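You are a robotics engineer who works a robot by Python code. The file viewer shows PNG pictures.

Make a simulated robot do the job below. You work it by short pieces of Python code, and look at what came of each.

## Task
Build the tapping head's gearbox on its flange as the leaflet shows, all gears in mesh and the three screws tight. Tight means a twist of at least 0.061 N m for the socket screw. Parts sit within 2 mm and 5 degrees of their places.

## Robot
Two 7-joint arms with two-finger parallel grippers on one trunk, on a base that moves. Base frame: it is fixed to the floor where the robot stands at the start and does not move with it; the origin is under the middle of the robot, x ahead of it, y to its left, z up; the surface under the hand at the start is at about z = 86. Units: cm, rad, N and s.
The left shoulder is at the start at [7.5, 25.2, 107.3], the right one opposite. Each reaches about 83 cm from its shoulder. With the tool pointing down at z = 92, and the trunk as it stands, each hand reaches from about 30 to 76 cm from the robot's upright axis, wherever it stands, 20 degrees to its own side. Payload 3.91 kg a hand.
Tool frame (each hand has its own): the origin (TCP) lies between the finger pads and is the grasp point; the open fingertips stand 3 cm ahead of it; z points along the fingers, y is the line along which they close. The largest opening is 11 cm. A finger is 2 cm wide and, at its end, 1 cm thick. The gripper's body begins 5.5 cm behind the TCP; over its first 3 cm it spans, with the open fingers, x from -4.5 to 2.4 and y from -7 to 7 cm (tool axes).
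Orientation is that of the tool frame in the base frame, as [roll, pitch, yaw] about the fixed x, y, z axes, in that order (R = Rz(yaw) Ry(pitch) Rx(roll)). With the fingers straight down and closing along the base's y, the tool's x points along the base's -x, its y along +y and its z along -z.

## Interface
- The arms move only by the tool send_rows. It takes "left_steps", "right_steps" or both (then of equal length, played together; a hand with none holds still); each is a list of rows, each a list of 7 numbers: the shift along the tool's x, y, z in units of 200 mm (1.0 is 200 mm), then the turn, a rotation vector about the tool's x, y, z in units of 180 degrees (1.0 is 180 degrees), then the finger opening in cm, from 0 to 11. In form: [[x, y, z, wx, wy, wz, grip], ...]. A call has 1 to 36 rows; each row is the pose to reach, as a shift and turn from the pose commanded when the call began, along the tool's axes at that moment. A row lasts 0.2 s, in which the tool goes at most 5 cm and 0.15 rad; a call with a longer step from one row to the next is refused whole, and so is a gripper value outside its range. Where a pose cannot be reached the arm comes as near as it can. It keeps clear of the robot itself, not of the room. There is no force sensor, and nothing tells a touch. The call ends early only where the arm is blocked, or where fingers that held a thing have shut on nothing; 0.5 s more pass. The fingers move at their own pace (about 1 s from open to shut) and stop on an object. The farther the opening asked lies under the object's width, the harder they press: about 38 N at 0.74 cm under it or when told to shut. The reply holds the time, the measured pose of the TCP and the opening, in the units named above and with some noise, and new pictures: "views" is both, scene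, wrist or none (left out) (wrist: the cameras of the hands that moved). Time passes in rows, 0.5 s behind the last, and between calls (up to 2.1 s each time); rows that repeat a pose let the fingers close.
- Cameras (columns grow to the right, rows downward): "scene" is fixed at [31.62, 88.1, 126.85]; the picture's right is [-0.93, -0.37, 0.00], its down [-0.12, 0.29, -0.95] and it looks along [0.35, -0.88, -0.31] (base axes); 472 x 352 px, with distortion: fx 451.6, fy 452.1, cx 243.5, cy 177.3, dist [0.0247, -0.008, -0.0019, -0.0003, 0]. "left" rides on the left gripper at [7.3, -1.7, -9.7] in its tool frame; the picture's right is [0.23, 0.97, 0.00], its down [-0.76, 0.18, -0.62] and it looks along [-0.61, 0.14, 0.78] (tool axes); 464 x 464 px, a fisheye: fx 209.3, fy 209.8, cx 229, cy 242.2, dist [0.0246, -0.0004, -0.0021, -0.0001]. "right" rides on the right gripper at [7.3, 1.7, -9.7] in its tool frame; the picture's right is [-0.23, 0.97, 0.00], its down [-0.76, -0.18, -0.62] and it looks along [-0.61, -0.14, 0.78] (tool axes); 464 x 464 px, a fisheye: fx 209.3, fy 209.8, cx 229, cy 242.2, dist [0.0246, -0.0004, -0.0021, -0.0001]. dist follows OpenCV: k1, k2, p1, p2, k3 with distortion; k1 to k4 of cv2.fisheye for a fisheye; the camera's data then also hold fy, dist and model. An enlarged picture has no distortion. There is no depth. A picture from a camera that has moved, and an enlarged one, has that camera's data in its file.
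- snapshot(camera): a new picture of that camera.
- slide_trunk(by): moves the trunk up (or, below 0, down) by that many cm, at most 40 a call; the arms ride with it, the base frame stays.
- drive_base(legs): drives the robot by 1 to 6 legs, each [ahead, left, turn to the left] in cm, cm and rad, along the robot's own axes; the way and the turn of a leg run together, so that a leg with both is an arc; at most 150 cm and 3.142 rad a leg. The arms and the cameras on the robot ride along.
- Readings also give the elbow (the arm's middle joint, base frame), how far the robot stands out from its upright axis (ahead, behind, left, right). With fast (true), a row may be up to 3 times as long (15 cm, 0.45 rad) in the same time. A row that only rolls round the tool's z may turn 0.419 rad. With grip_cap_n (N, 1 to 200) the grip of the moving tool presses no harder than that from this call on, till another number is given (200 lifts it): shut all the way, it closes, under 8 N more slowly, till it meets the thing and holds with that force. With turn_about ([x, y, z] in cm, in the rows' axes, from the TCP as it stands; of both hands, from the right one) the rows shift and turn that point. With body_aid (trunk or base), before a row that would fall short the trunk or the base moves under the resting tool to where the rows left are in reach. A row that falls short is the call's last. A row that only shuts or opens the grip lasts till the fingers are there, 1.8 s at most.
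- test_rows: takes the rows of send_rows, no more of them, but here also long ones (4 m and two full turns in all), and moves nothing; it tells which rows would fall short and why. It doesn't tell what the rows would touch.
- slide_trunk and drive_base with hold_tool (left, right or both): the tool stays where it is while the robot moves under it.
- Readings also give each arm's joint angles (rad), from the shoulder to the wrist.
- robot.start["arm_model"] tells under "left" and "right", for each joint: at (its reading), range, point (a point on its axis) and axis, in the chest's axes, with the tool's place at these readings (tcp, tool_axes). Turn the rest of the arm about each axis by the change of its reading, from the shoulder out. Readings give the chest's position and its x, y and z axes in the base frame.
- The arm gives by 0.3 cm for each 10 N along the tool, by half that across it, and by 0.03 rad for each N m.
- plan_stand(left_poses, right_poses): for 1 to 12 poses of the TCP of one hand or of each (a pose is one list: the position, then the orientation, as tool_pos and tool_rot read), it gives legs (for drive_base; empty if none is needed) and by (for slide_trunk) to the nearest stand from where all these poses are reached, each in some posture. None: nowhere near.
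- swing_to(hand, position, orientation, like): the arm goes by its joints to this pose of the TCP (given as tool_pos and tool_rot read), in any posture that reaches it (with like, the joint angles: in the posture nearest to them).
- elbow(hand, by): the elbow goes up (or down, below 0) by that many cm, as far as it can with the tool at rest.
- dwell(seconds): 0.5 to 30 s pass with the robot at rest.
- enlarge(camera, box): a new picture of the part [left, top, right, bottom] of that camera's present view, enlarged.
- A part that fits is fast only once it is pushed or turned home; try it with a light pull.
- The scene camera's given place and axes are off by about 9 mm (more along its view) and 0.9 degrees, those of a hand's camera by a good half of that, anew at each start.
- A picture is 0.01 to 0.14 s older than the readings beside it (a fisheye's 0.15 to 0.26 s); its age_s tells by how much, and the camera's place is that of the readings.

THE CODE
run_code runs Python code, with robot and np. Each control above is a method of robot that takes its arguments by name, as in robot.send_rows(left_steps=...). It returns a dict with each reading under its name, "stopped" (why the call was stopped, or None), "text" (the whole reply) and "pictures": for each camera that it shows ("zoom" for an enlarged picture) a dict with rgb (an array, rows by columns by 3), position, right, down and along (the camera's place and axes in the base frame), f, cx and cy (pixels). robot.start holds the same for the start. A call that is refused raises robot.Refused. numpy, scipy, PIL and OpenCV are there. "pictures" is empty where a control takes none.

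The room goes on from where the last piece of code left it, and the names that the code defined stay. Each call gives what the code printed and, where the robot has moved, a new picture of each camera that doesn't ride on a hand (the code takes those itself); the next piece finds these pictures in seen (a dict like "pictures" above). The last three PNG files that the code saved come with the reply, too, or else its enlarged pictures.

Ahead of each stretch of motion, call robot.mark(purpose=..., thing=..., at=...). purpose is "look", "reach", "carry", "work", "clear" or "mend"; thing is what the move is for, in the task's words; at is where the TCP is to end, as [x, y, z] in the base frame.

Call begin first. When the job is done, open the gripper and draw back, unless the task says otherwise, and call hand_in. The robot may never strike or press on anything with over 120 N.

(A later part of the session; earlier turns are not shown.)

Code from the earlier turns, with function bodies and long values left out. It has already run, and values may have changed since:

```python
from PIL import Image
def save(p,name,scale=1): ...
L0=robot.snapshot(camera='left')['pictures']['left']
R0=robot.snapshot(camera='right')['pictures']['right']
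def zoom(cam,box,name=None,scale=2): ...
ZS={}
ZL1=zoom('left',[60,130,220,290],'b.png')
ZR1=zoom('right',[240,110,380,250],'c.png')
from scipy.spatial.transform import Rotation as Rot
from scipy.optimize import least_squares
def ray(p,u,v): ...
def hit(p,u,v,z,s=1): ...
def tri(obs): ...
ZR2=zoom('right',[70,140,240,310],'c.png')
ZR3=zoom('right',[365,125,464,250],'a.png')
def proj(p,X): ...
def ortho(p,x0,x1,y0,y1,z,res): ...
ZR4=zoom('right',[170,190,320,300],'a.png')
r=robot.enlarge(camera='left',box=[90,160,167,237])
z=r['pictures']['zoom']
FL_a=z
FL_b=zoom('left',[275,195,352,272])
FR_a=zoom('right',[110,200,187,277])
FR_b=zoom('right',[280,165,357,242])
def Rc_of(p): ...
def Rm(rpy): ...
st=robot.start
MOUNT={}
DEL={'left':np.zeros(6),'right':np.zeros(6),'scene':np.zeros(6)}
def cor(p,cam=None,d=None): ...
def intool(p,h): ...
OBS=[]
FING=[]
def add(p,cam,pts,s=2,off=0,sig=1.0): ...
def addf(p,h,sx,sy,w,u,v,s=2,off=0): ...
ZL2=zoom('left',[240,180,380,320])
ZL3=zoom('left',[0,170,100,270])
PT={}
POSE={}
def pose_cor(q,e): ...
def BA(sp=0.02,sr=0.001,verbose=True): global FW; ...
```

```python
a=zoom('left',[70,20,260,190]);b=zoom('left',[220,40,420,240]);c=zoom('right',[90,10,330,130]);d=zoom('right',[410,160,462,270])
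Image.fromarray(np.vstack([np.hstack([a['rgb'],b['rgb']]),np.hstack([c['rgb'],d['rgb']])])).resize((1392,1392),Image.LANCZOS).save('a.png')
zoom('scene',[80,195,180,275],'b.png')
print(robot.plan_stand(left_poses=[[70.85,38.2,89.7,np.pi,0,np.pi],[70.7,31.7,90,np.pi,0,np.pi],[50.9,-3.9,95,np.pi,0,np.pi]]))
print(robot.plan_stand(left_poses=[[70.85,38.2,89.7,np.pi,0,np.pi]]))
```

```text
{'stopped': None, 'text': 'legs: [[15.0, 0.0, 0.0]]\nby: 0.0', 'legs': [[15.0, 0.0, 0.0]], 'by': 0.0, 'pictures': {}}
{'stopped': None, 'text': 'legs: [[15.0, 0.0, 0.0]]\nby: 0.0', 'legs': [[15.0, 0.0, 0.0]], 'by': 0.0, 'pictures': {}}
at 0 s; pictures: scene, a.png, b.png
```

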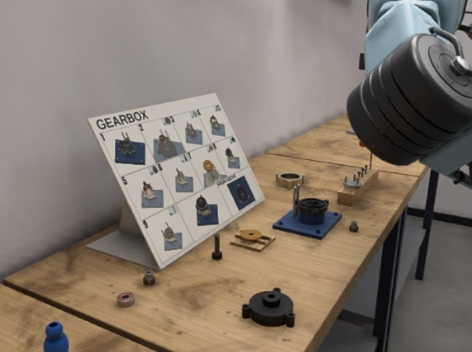

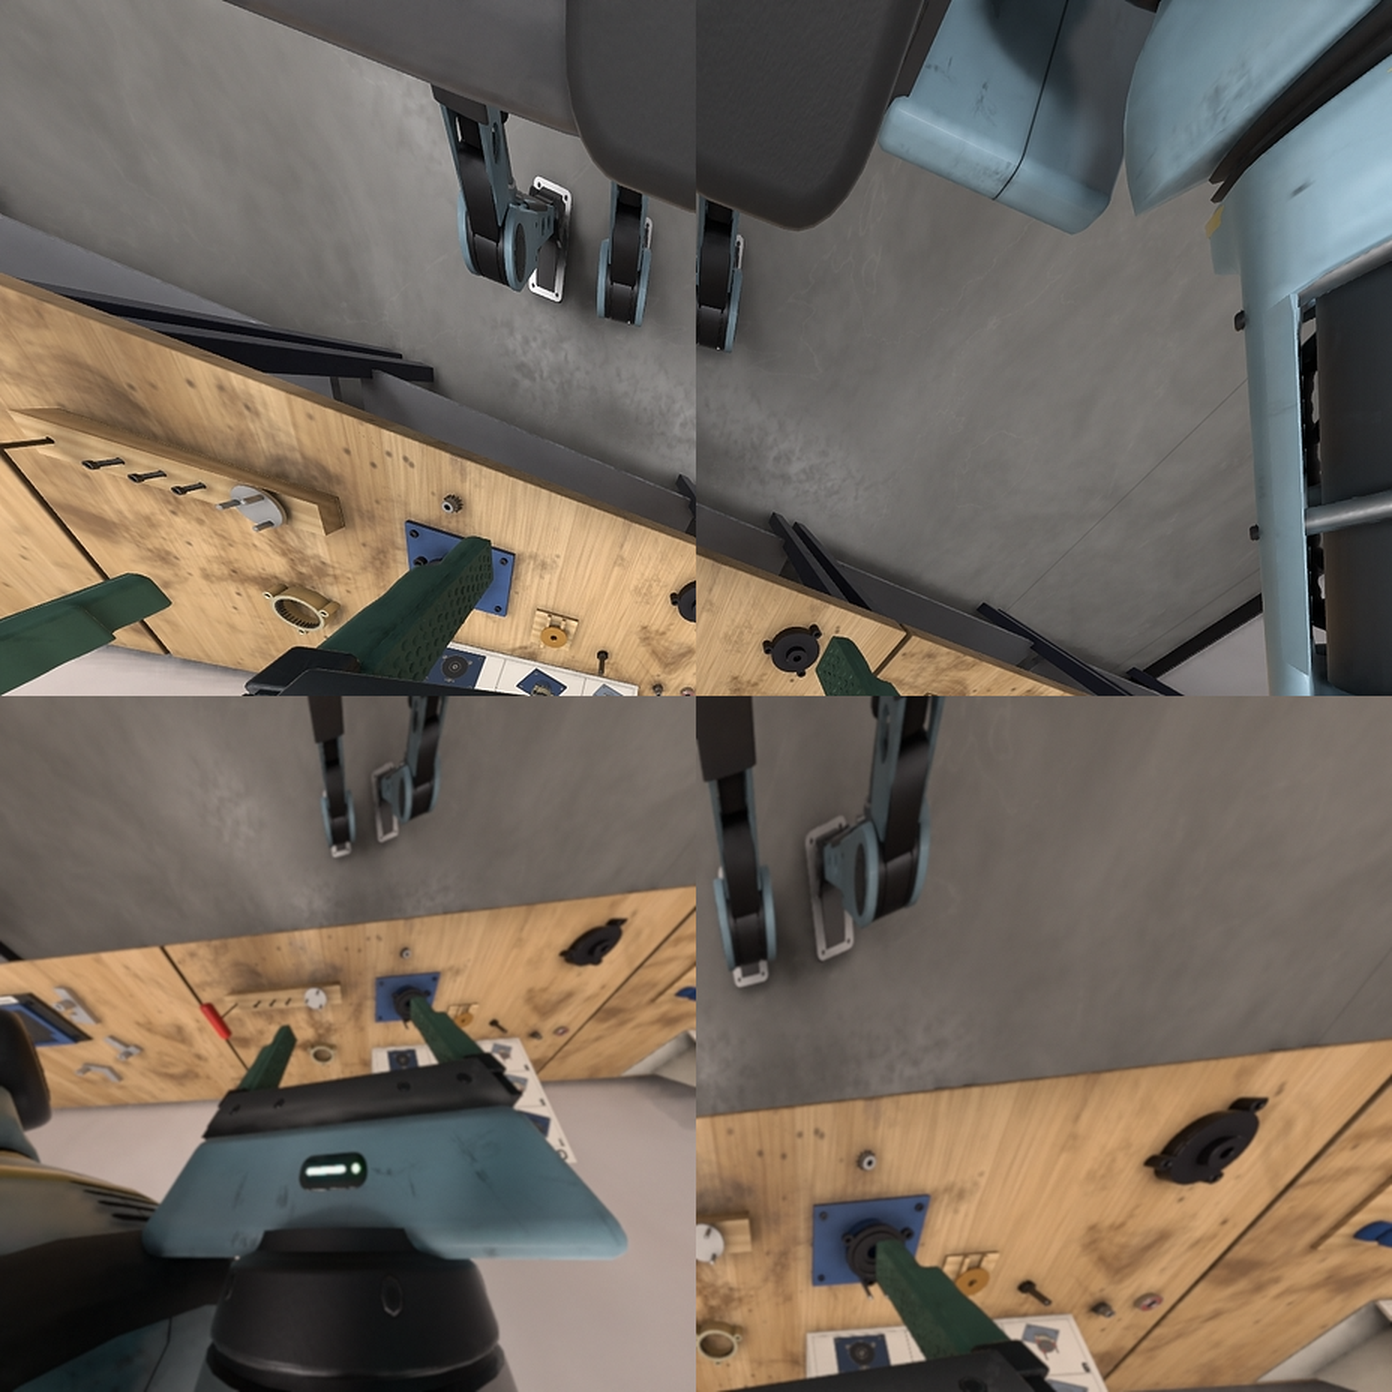

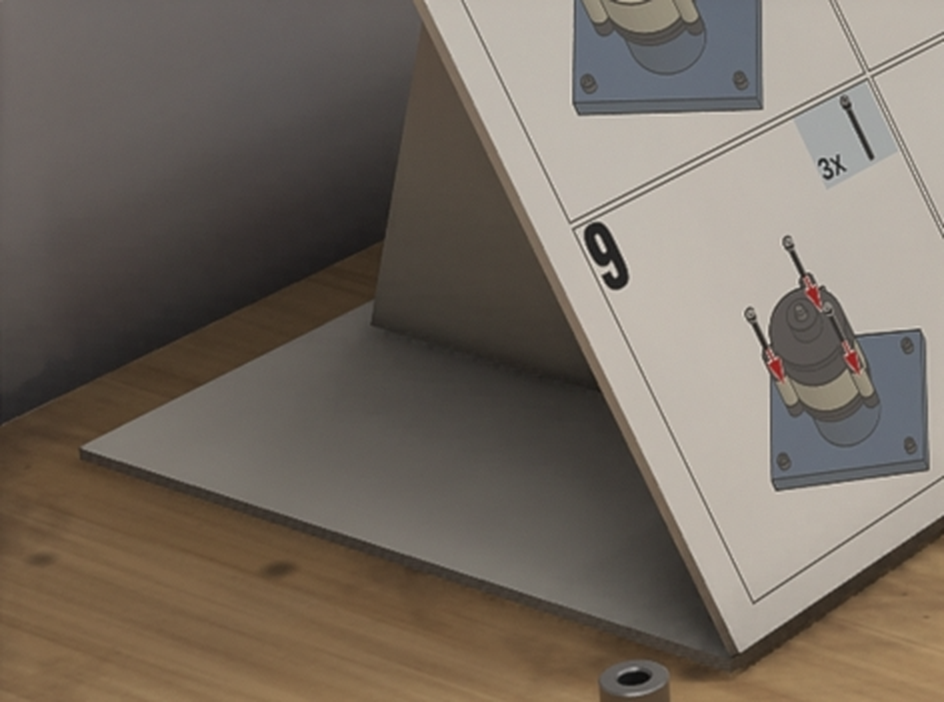

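```python
AM=robot.start['arm_model']
def fk(h,q):
    m=AM[h];R=np.eye(3);t=np.zeros(3);pts=[]
    for i in range(7):
        p=np.array(m['point'][i]);a=np.array(m['axis'][i]);a=a/np.linalg.norm(a)
        pts.append(R@p+t)
        Ri=Rot.from_rotvec(a*(q[i]-m['at'][i])).as_matrix();t=R@(p-Ri@p)+t;R=R@Ri
    return R@np.array(m['tcp'])+t,R@np.array(m['tool_axes']).T,pts
CH=np.array(st['chest axes']).T;CP=np.array(st['chest position'])
def Rdown(yaw): return Rm([np.pi,0,np.pi+yaw])
def ik(h,P,R,shift=(0,0,0),q0=None):
    m=AM[h];lo,hi=np.array(m['range']).T;q0=np.clip(np.array(m['at'] if q0 is None else q0),lo+.01,hi-.01)
    Pc=CH.T@(np.array(P)-CP-shift);Rc=CH.T@R
    def f(q):
        p,r,_=fk(h,q);return np.concatenate([p-Pc,30*Rot.from_matrix(r@Rc.T).as_rotvec(),0.05*(q-q0),0.1*((q-(lo+hi)/2)/((hi-lo)/2))**5])
    s=least_squares(f,q0,bounds=(lo,hi));return s.x,np.linalg.norm(s.fun[:6]),CH@fk(h,s.x)[2][3]+CP+shift
for sh in (0,6,10,14):
    print('shift',sh)
    for h,n,P in [('left','bear',[70.85,38.2,89.5]),('left','bearUp',[70.85,38.2,97]),('left','fl',[50.9,-3.9,95]),('left','plA',[41.4,-3.8,90]),('left','cov',[48.6,32,91]),('right','fl',[50.9,-3.9,95]),('right','plA',[41.4,-3.8,90]),('right','ring',[63,-28.6,89.5]),('right','key',[42.8,-41.5,100]),('right','scr',[49,-0.2,109]),('right','far',[80,-22,90])]:
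        q,e,el=ik(h,P,Rdown(0),(sh,0,0));print(' ',h,n,q.round(2),round(e,2),el.round(0))
```

```text
shift 0
  left bear [ 2.15  0.3  -1.66  0.19  1.65 -1.58 -0.1 ] 0.22 [ 40.  32. 108.]
  left bearUp [ 2.27  0.29 -1.64  0.19  1.62 -1.69 -0.11] 0.7 [ 40.  32. 112.]
  left fl [ 2.33  0.09 -1.65  1.42  1.79 -1.55  1.32] 0.0 [ 40.  25. 114.]
  left plA [ 2.26  0.14 -1.66  1.8   1.69 -1.48  1.65] 0.0 [ 41.  27. 112.]
  left cov [ 2.24  1.08 -1.64  1.92  1.64 -1.59  0.84] 0.0 [ 26.  53. 109.]
  right fl [ 2.32  0.31 -1.63  1.61 -1.38  1.57 -1.85] 0.0 [ 40. -33. 114.]
  right plA [ 2.23  0.37 -1.63  1.99 -1.49  1.51 -1.53] 0.0 [ 40. -35. 111.]
  right ring [ 2.18  0.66 -1.64  1.25 -1.51  1.55 -2.55] 0.0 [ 36. -43. 109.]
  right key [ 2.41  1.35 -1.53  1.97 -1.38  1.84 -2.49] 0.0 [ 18. -57. 110.]
  right scr [ 2.58  0.18 -1.56  1.41 -1.14  1.73 -1.87] 0.0 [ 38. -28. 122.]
  right far [ 2.13  0.04 -1.46  0.19 -1.69  1.48 -3.  ] 6.87 [ 41. -24. 108.]
shift 6
  left bear [ 2.2   0.72 -1.68  1.03  1.65 -1.55  0.31] 0.0 [ 41.  45. 109.]
  left bearUp [ 2.34  0.69 -1.72  0.98  1.72 -1.66  0.29] 0.0 [ 41.  44. 113.]
  left fl [ 2.34  0.13 -1.62  1.66  1.79 -1.53  1.51] 0.0 [ 46.  27. 115.]
  left plA [ 2.27  0.13 -1.64  1.98  1.68 -1.47  1.84] 0.0 [ 47.  26. 112.]
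  left cov [ 2.23  1.21 -1.61  2.15  1.64 -1.6   0.95] 0.0 [ 28.  55. 109.]
  right fl [ 2.33  0.36 -1.6   1.85 -1.37  1.56 -1.66] 0.0 [ 45. -34. 114.]
  right plA [ 2.24  0.36 -1.62  2.17 -1.49  1.5  -1.34] 0.0 [ 46. -34. 111.]
  right ring [ 2.19  0.82 -1.64  1.57 -1.52  1.56 -2.39] 0.0 [ 39. -47. 109.]
  right key [ 2.32  1.49 -1.38  2.17 -1.33  1.88 -2.43] 0.0 [ 19. -58. 109.]
  right scr [ 2.58  0.23 -1.49  1.64 -1.1   1.71 -1.68] 0.0 [ 43. -30. 122.]
  right far [ 2.15  0.04 -1.62  0.19 -1.52  1.56 -2.99] 1.81 [ 47. -24. 108.]
shift 10
  left bear [ 2.21  0.86 -1.67  1.29  1.63 -1.55  0.43] 0.0 [ 42.  48. 109.]
  left bearUp [ 2.36  0.83 -1.71  1.25  1.71 -1.66  0.41] 0.0 [ 42.  48. 113.]
  left fl [ 2.35  0.14 -1.6   1.8   1.79 -1.52  1.64] 0.0 [ 50.  27. 115.]
  left plA [ 2.27  0.1  -1.63  2.09  1.68 -1.46  1.98] 0.0 [ 51.  25. 112.]
  left cov [ 2.22  1.29 -1.58  2.3   1.65 -1.61  1.  ] 0.0 [ 30.  56. 108.]
  right fl [ 2.33  0.38 -1.58  1.98 -1.36  1.55 -1.54] 0.0 [ 49. -35. 114.]
  right plA [ 2.24  0.34 -1.61  2.29 -1.49  1.5  -1.2 ] 0.0 [ 50. -33. 111.]
  right ring [ 2.19  0.91 -1.63  1.76 -1.53  1.56 -2.29] 0.0 [ 40. -50. 109.]
  right key [ 2.18  1.6  -1.2   2.29 -1.28  1.89 -2.41] 0.0 [ 19. -59. 108.]
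  right scr [ 2.59  0.25 -1.44  1.77 -1.07  1.71 -1.55] 0.0 [ 47. -30. 122.]
  right far [ 2.17  0.27 -1.64  0.67 -1.5   1.57 -2.74] 0.0 [ 51. -31. 109.]
shift 14
  left bear [ 2.21  0.98 -1.66  1.5   1.62 -1.56  0.52] 0.0 [ 43.  51. 109.]
  left bearUp [ 2.38  0.95 -1.69  1.46  1.71 -1.68  0.51] 0.0 [ 43.  51. 112.]
  left fl [ 2.36  0.14 -1.58  1.92  1.8  -1.51  1.77] 0.0 [ 54.  27. 115.]
  left plA [ 2.28  0.05 -1.62  2.18  1.68 -1.45  2.11] 0.0 [ 55.  24. 112.]
  left cov [ 2.2   1.38 -1.55  2.43  1.66 -1.62  1.06] 0.0 [ 31.  57. 108.]
  right fl [ 2.34  0.38 -1.56  2.11 -1.35  1.54 -1.41] 0.0 [ 53. -35. 114.]
  right plA [ 2.25  0.29 -1.6   2.39 -1.48  1.49 -1.04] 0.0 [ 54. -32. 111.]
  right ring [ 2.19  0.99 -1.62  1.93 -1.53  1.57 -2.21] 0.0 [ 42. -52. 109.]
  right key [ 1.97  1.74 -0.97  2.39 -1.21  1.85 -2.43] 0.0 [ 19. -59. 109.]
  right scr [ 2.59  0.25 -1.39  1.89 -1.04  1.69 -1.42] 0.0 [ 51. -31. 123.]
  right far [ 2.19  0.44 -1.65  1.05 -1.49  1.56 -2.54] 0.0 [ 53. -37. 109.]
at 0 s; pictures: none, as the robot has not moved
```

```python
def _n(v): v=np.array(v,float);return v/np.linalg.norm(v)
for h,s in (('left',1),('right',-1)):
    rr=_n([s*0.2268,0.9739,0]);al=_n([-0.6064,s*0.1412,0.7825]);al=_n(al-rr*(al@rr))
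    MOUNT[h]=(np.array([7.3,-s*1.7,-9.7]),np.stack([rr,np.cross(al,rr),al],1))
FING=[(intool(f[0],f[1]),)+f[1:] for f in FING]
STOP={'left':0,'right':0,'scene':0};LOG=[];LAST=robot.start
def toolpose(p,h):
    R=Rc_of(p)@MOUNT[h][1].T;return p['position']-R@MOUNT[h][0],R
def snap(cam):
    p=robot.snapshot(camera=cam)['pictures'][cam];p['cam']=cam;p['stop']=STOP[cam];return p
def zoom(cam,box,name=None,scale=2):
    z=robot.enlarge(camera=cam,box=[int(round(b)) for b in box])['pictures']['zoom'];z['cam']=cam;z['stop']=STOP[cam]
    if name: save(z,name,scale)
    return z
def ang(R): 
    e=Rot.from_matrix(R@Rdown(0).T).as_euler('zyx');return np.array([e[2],e[1],e[0]])
def after(r):
    global LAST
    LAST=r
    for c in STOP: STOP[c]+=1
    print('t',r['time'],'stopped',r['stopped'])
    for h in('left','right'):
        P,R=toolpose(snap(h),h);LOG.append((h,r['time'],P,R,np.array(r[h+'_tool_pos']),Rm(r[h+'_tool_rot'])))
        print(h,'cam',P,(ang(R)*1000).round(1),'read',r[h+'_tool_pos'],(ang(Rm(r[h+'_tool_rot']))*1000).round(0),'grip',r[h+'_grip_width'])
print(toolpose(L0,'left')[0],ang(toolpose(L0,'left')[1])*1000,toolpose(R0,'right')[0],ang(toolpose(R0,'right')[1])*1000)
robot.mark(purpose='reach',thing='bearing',at=[70.85,38.2,89.5])
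r=robot.drive_base(legs=[[10,0,0]]);after(r);print(r['text'])
L1=snap('left');R1=snap('right');save(L1,'a.png',2);save(R1,'b.png',2)
```

```text
[ 32.791  15.961 116.349] [-0.97  -0.118  0.013] [ 40.319 -15.526 113.899] [0.135 0.163 0.332]
t 1.7 stopped None
left cam [ 42.712  16.05  116.419] [-2.6 -1.8  3.5] read [42.6, 16.12, 116.42] [-3.  1.  4.] grip 11.0
right cam [ 50.199 -15.436 113.9  ] [-0.3 -1.3  3.6] read [50.07, -15.45, 113.9] [-1. -1.  2.] grip 11.02
time: 1.7
left_tool_pos: [42.6, 16.12, 116.42]
left_tool_rot: [-3.139, -0.001, -3.138]
left_grip_width: 11.0
left_joint angles: [2.613, 0.663, -1.154, 2.028, 2.295, -1.976, 1.606]
left_elbow: [40.98, 43.32, 121.55]
right_tool_pos: [50.07, -15.45, 113.9]
right_tool_rot: [-3.141, 0.001, -3.14]
right_grip_width: 11.02
right_joint angles: [2.485, 0.614, -1.19, 1.876, -1.065, 2.011, -1.705]
right_elbow: [44.21, -42.2, 118.17]
trunk travel left (down, up): [-33.6, 17.8]
robot x, y, heading: [9.88, 0.01, 0.005]
stands out: [45.1, 31.0, 50.9, 49.3]
chest position: [15.68, -0.03, 108.34]
chest axes: [[0.8519, 0.002, -0.5237], [-0.0023, 1.0, 0.0], [0.5237, 0.0012, 0.8519]]
at 2 s; pictures: scene, a.png, b.png
```

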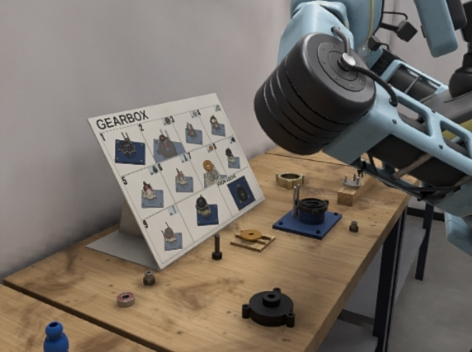

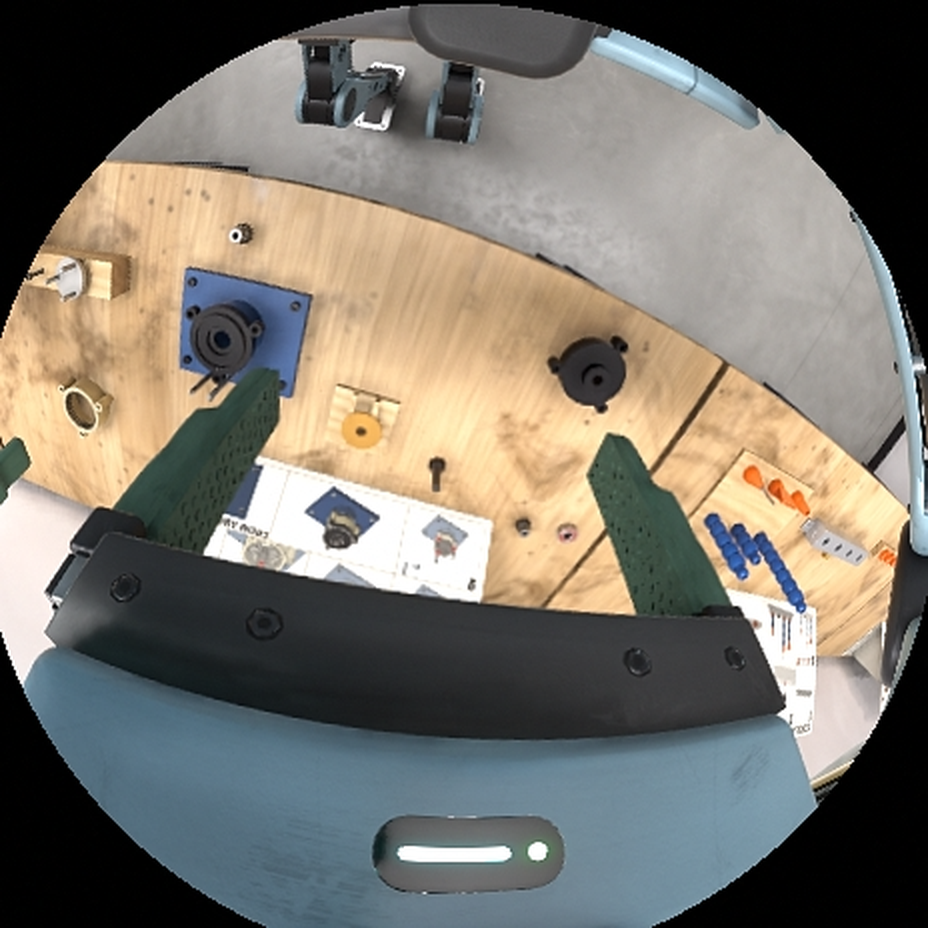

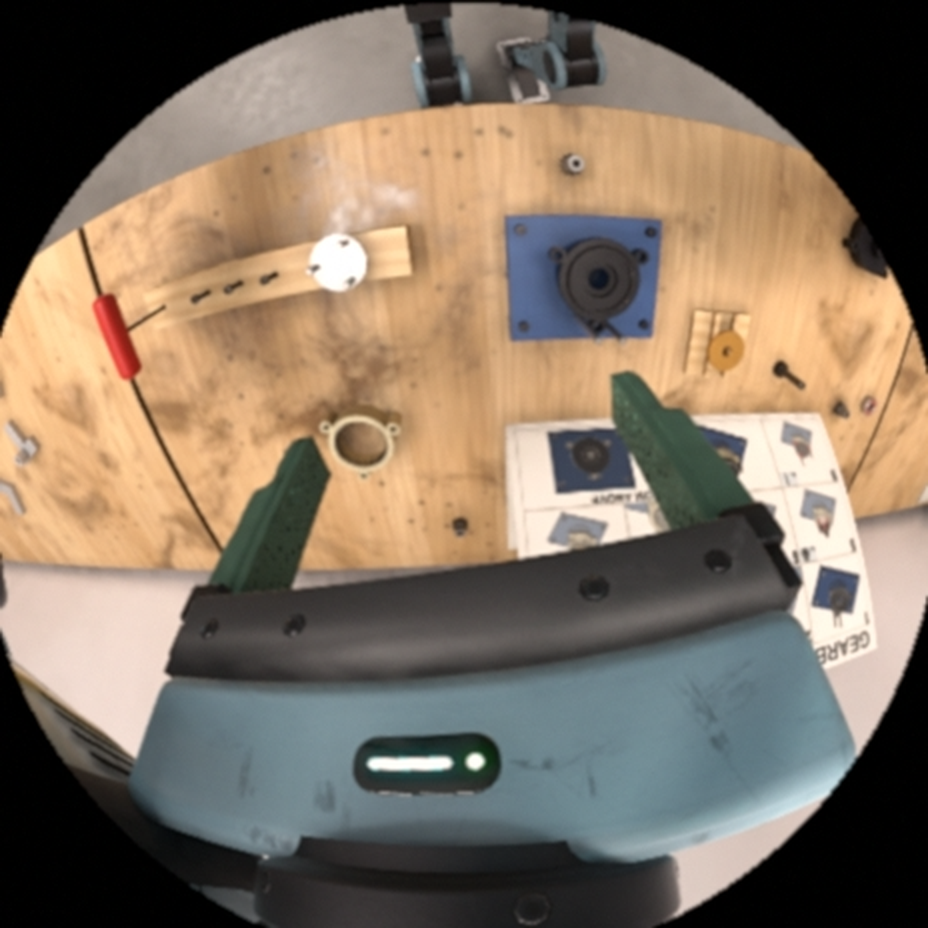

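```python
def C(p):
    q=cor(p);k=(p['cam'],p['stop'])
    return pose_cor(q,POSE[k]) if (p['cam']!='scene' and k in POSE) else q
_SN={}
def cur(cam):
    k=(cam,STOP[cam])
    if k not in _SN: _SN[k]=snap(cam)
    return _SN[k]
def zat(cam,X,half,name=None,scale=2):
    p=C(cur(cam));X=np.array(X,float);uv=proj(p,X);hp=half/np.linalg.norm(X-p['position'])*p['f']
    H,W=p['rgb'].shape[:2];hv=hp*H/W
    return zoom(cam,[max(0,uv[0]-hp),max(0,uv[1]-hv),min(W,uv[0]+hp),min(H,uv[1]+hv)],name,scale)
def tile(ps,name,s=2,cols=2):
    ims=[p['rgb'] if isinstance(p,dict) else p for p in ps]
    ims=[np.array(Image.fromarray(i).resize((int(i.shape[1]*s),int(i.shape[0]*s)),Image.LANCZOS)) if s!=1 else i for i in ims]
    H=max(i.shape[0] for i in ims);W=max(i.shape[1] for i in ims);rows=(len(ims)+cols-1)//cols
    out=np.zeros((H*rows,W*min(cols,len(ims)),3),np.uint8)
    for k,i in enumerate(ims): out[k//cols*H:k//cols*H+i.shape[0],k%cols*W:k%cols*W+i.shape[1]]=i
    Image.fromarray(out).save(name)
FC=(PT['fM']+PT['fP']+PT['fX'])/3;print(FC,[np.linalg.norm(PT[k]-FC) for k in('fM','fP','fX')])
print(hit(C(R1),460,526,87,2))
A1=zat('left',FC+[1,0,0],6);B1=zat('right',FC+[1,0,0],6);tile([A1,B1],'a.png')
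B2=zat('right',hit(C(R1),460,526,87,2),7);B3=zat('right',[63,-28.6,88],6);tile([B2,B3],'b.png')
```

```text
[50.896 -3.924 90.681] [np.float64(4.007131410312386), np.float64(4.028901805562302), np.float64(3.9754308463051102)]
[ 77.797 -21.518  87.   ]
at 2 s; pictures: a.png, b.png
```

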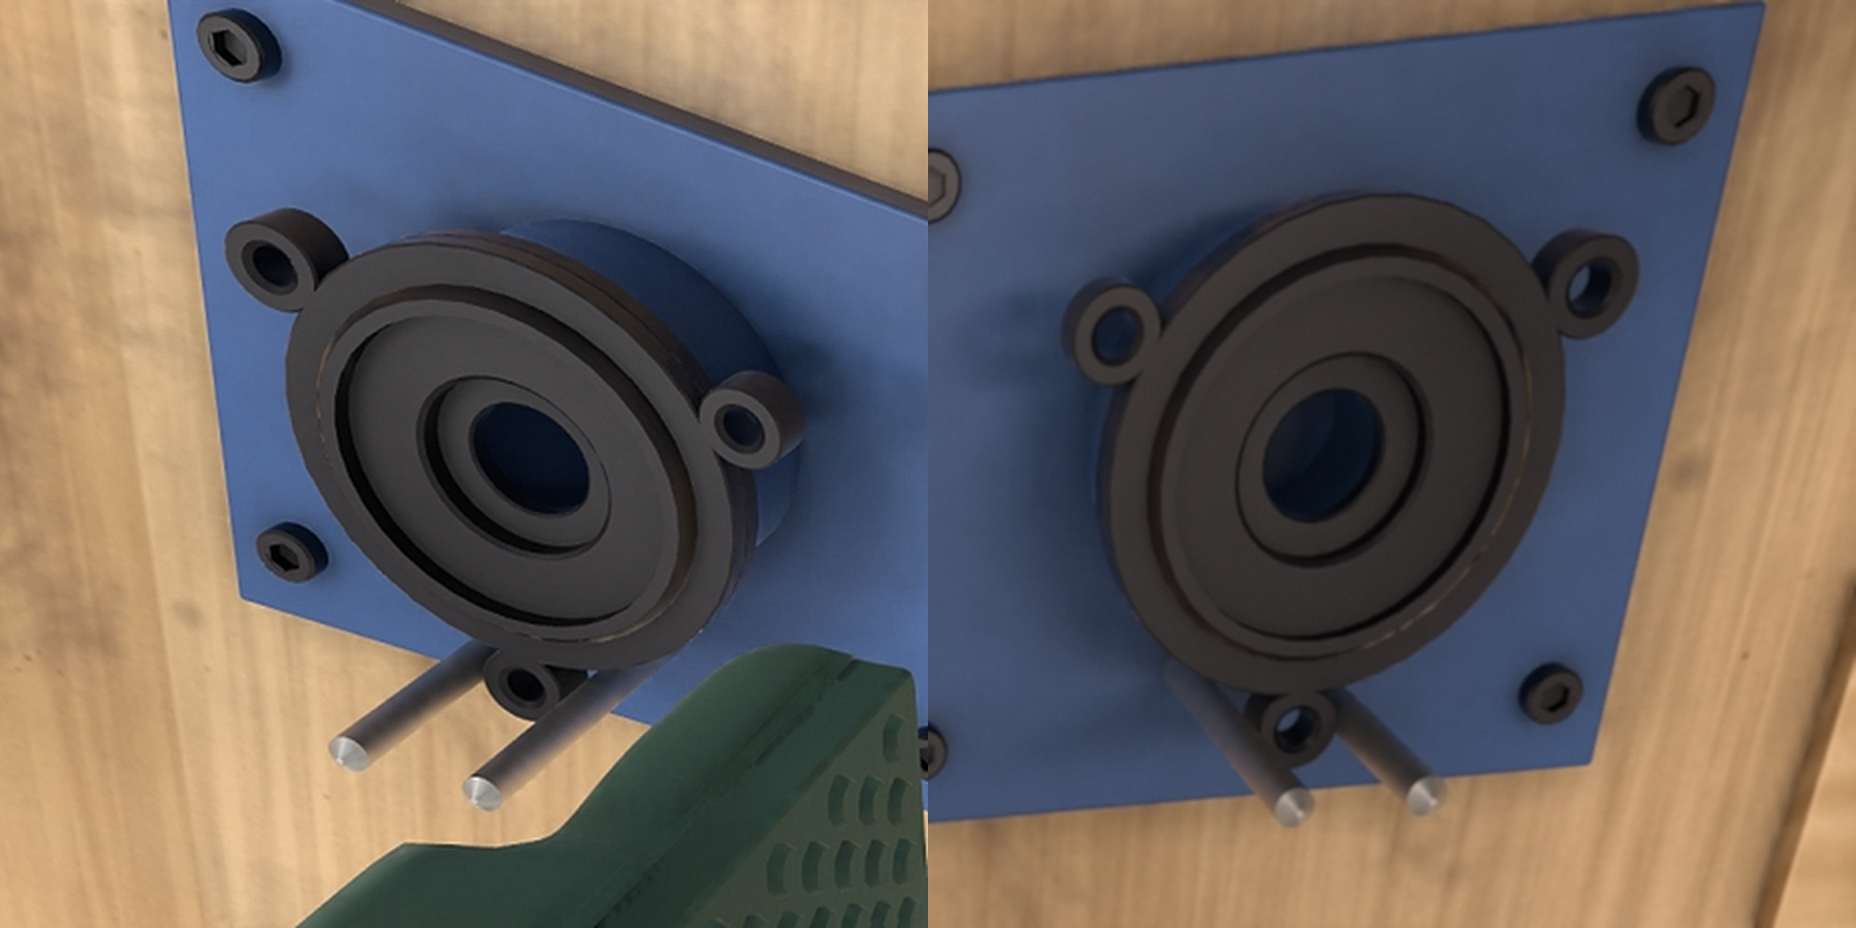

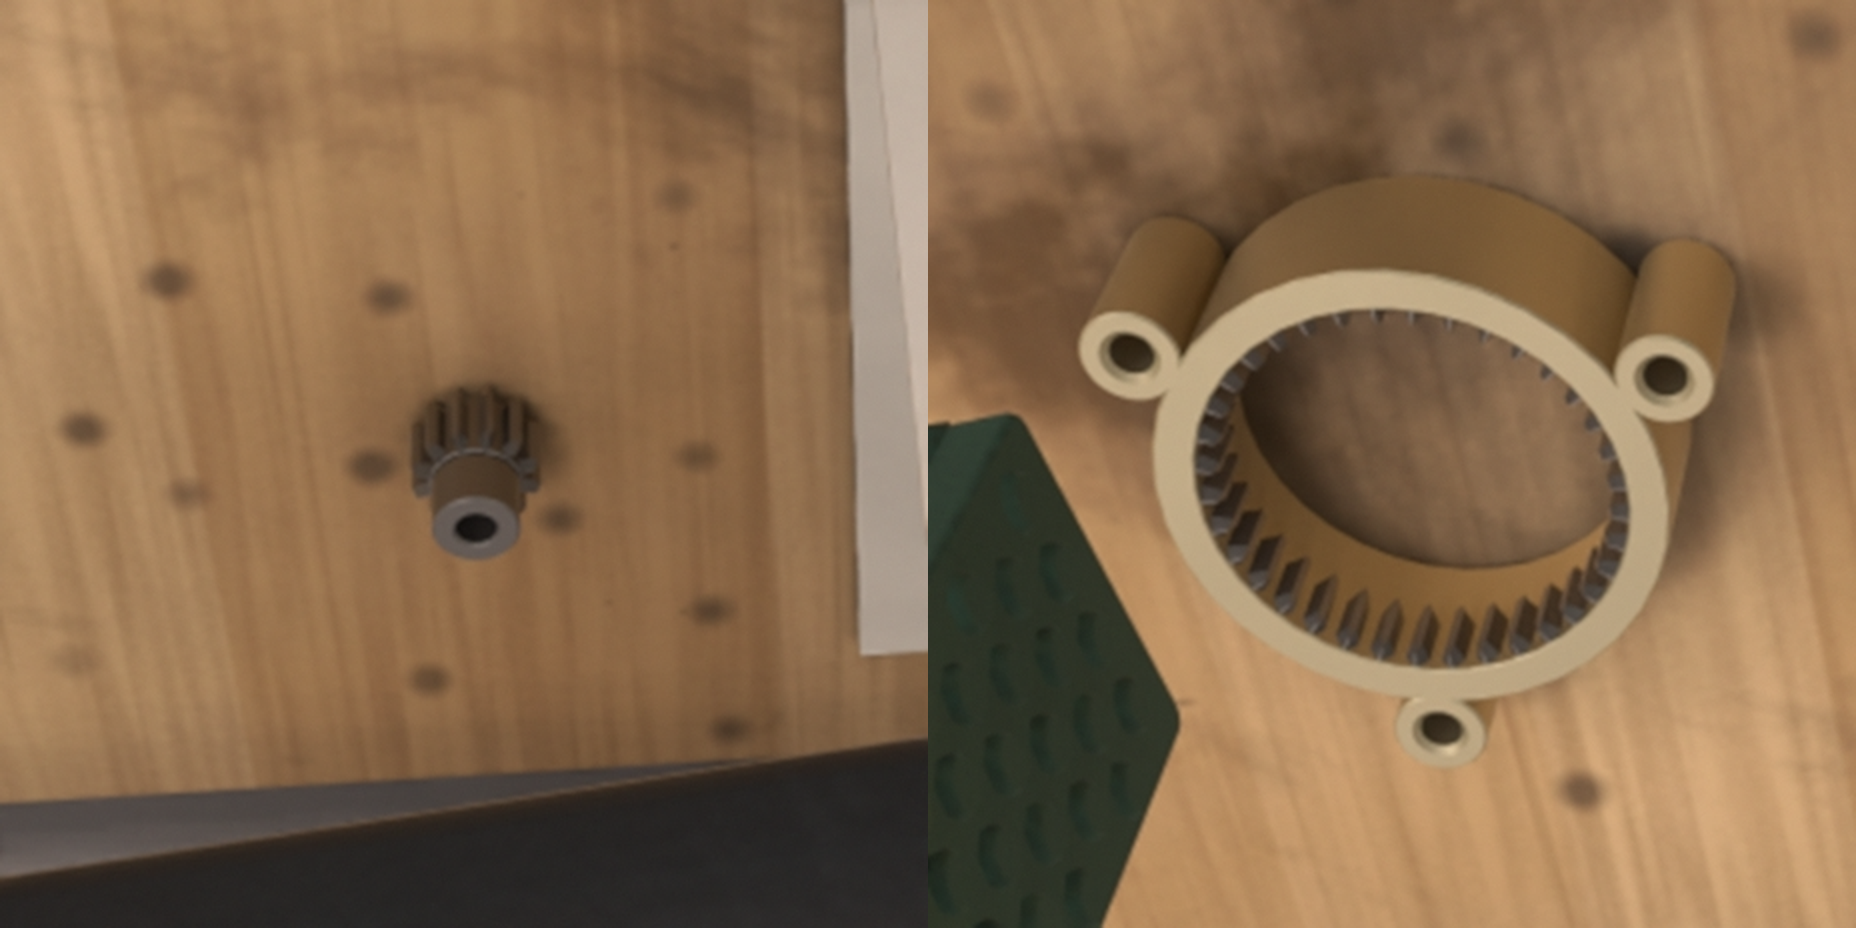

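```python
add(A1,'left',dict(bMM=(229,48),fM=(268,266),fP=(738,428),fX=(520,686),bPM=(283,555),gM=(344,756),gP=(480,795)))
add(B1,'right',dict(fM=(1117,334),fP=(1592,286),fX=(1297,728),bMP=(1684,104),bPP=(1554,696),gM=(1296,809),gP=(1428,798),cMP=(1765,2),cPP=(1591,764)),off=928)
add(B3,'right',dict(r2=(1129,356),r3=(1664,378),r1=(1440,732)),off=928);add(B2,'right',dict(plC=(476,528)));add(ZR4,'right',dict(bPM=(597,255)))
A2=zat('left',[70.8,35,87],6.5);A3=zat('left',[62,14.5,88],7.5);tile([A2,A3],'a.png')
A4=zat('left',PT['cov'],6);A5=zat('left',PT['plA'],4);tile([A4,A5],'b.png')
B4=zat('right',[45,-25.5,90.5],5.5);B5=zat('right',[43,-37,93],8);tile([B4,B5],'c.png')
```

```text
at 2 s; pictures: a.png, b.png, c.png
```

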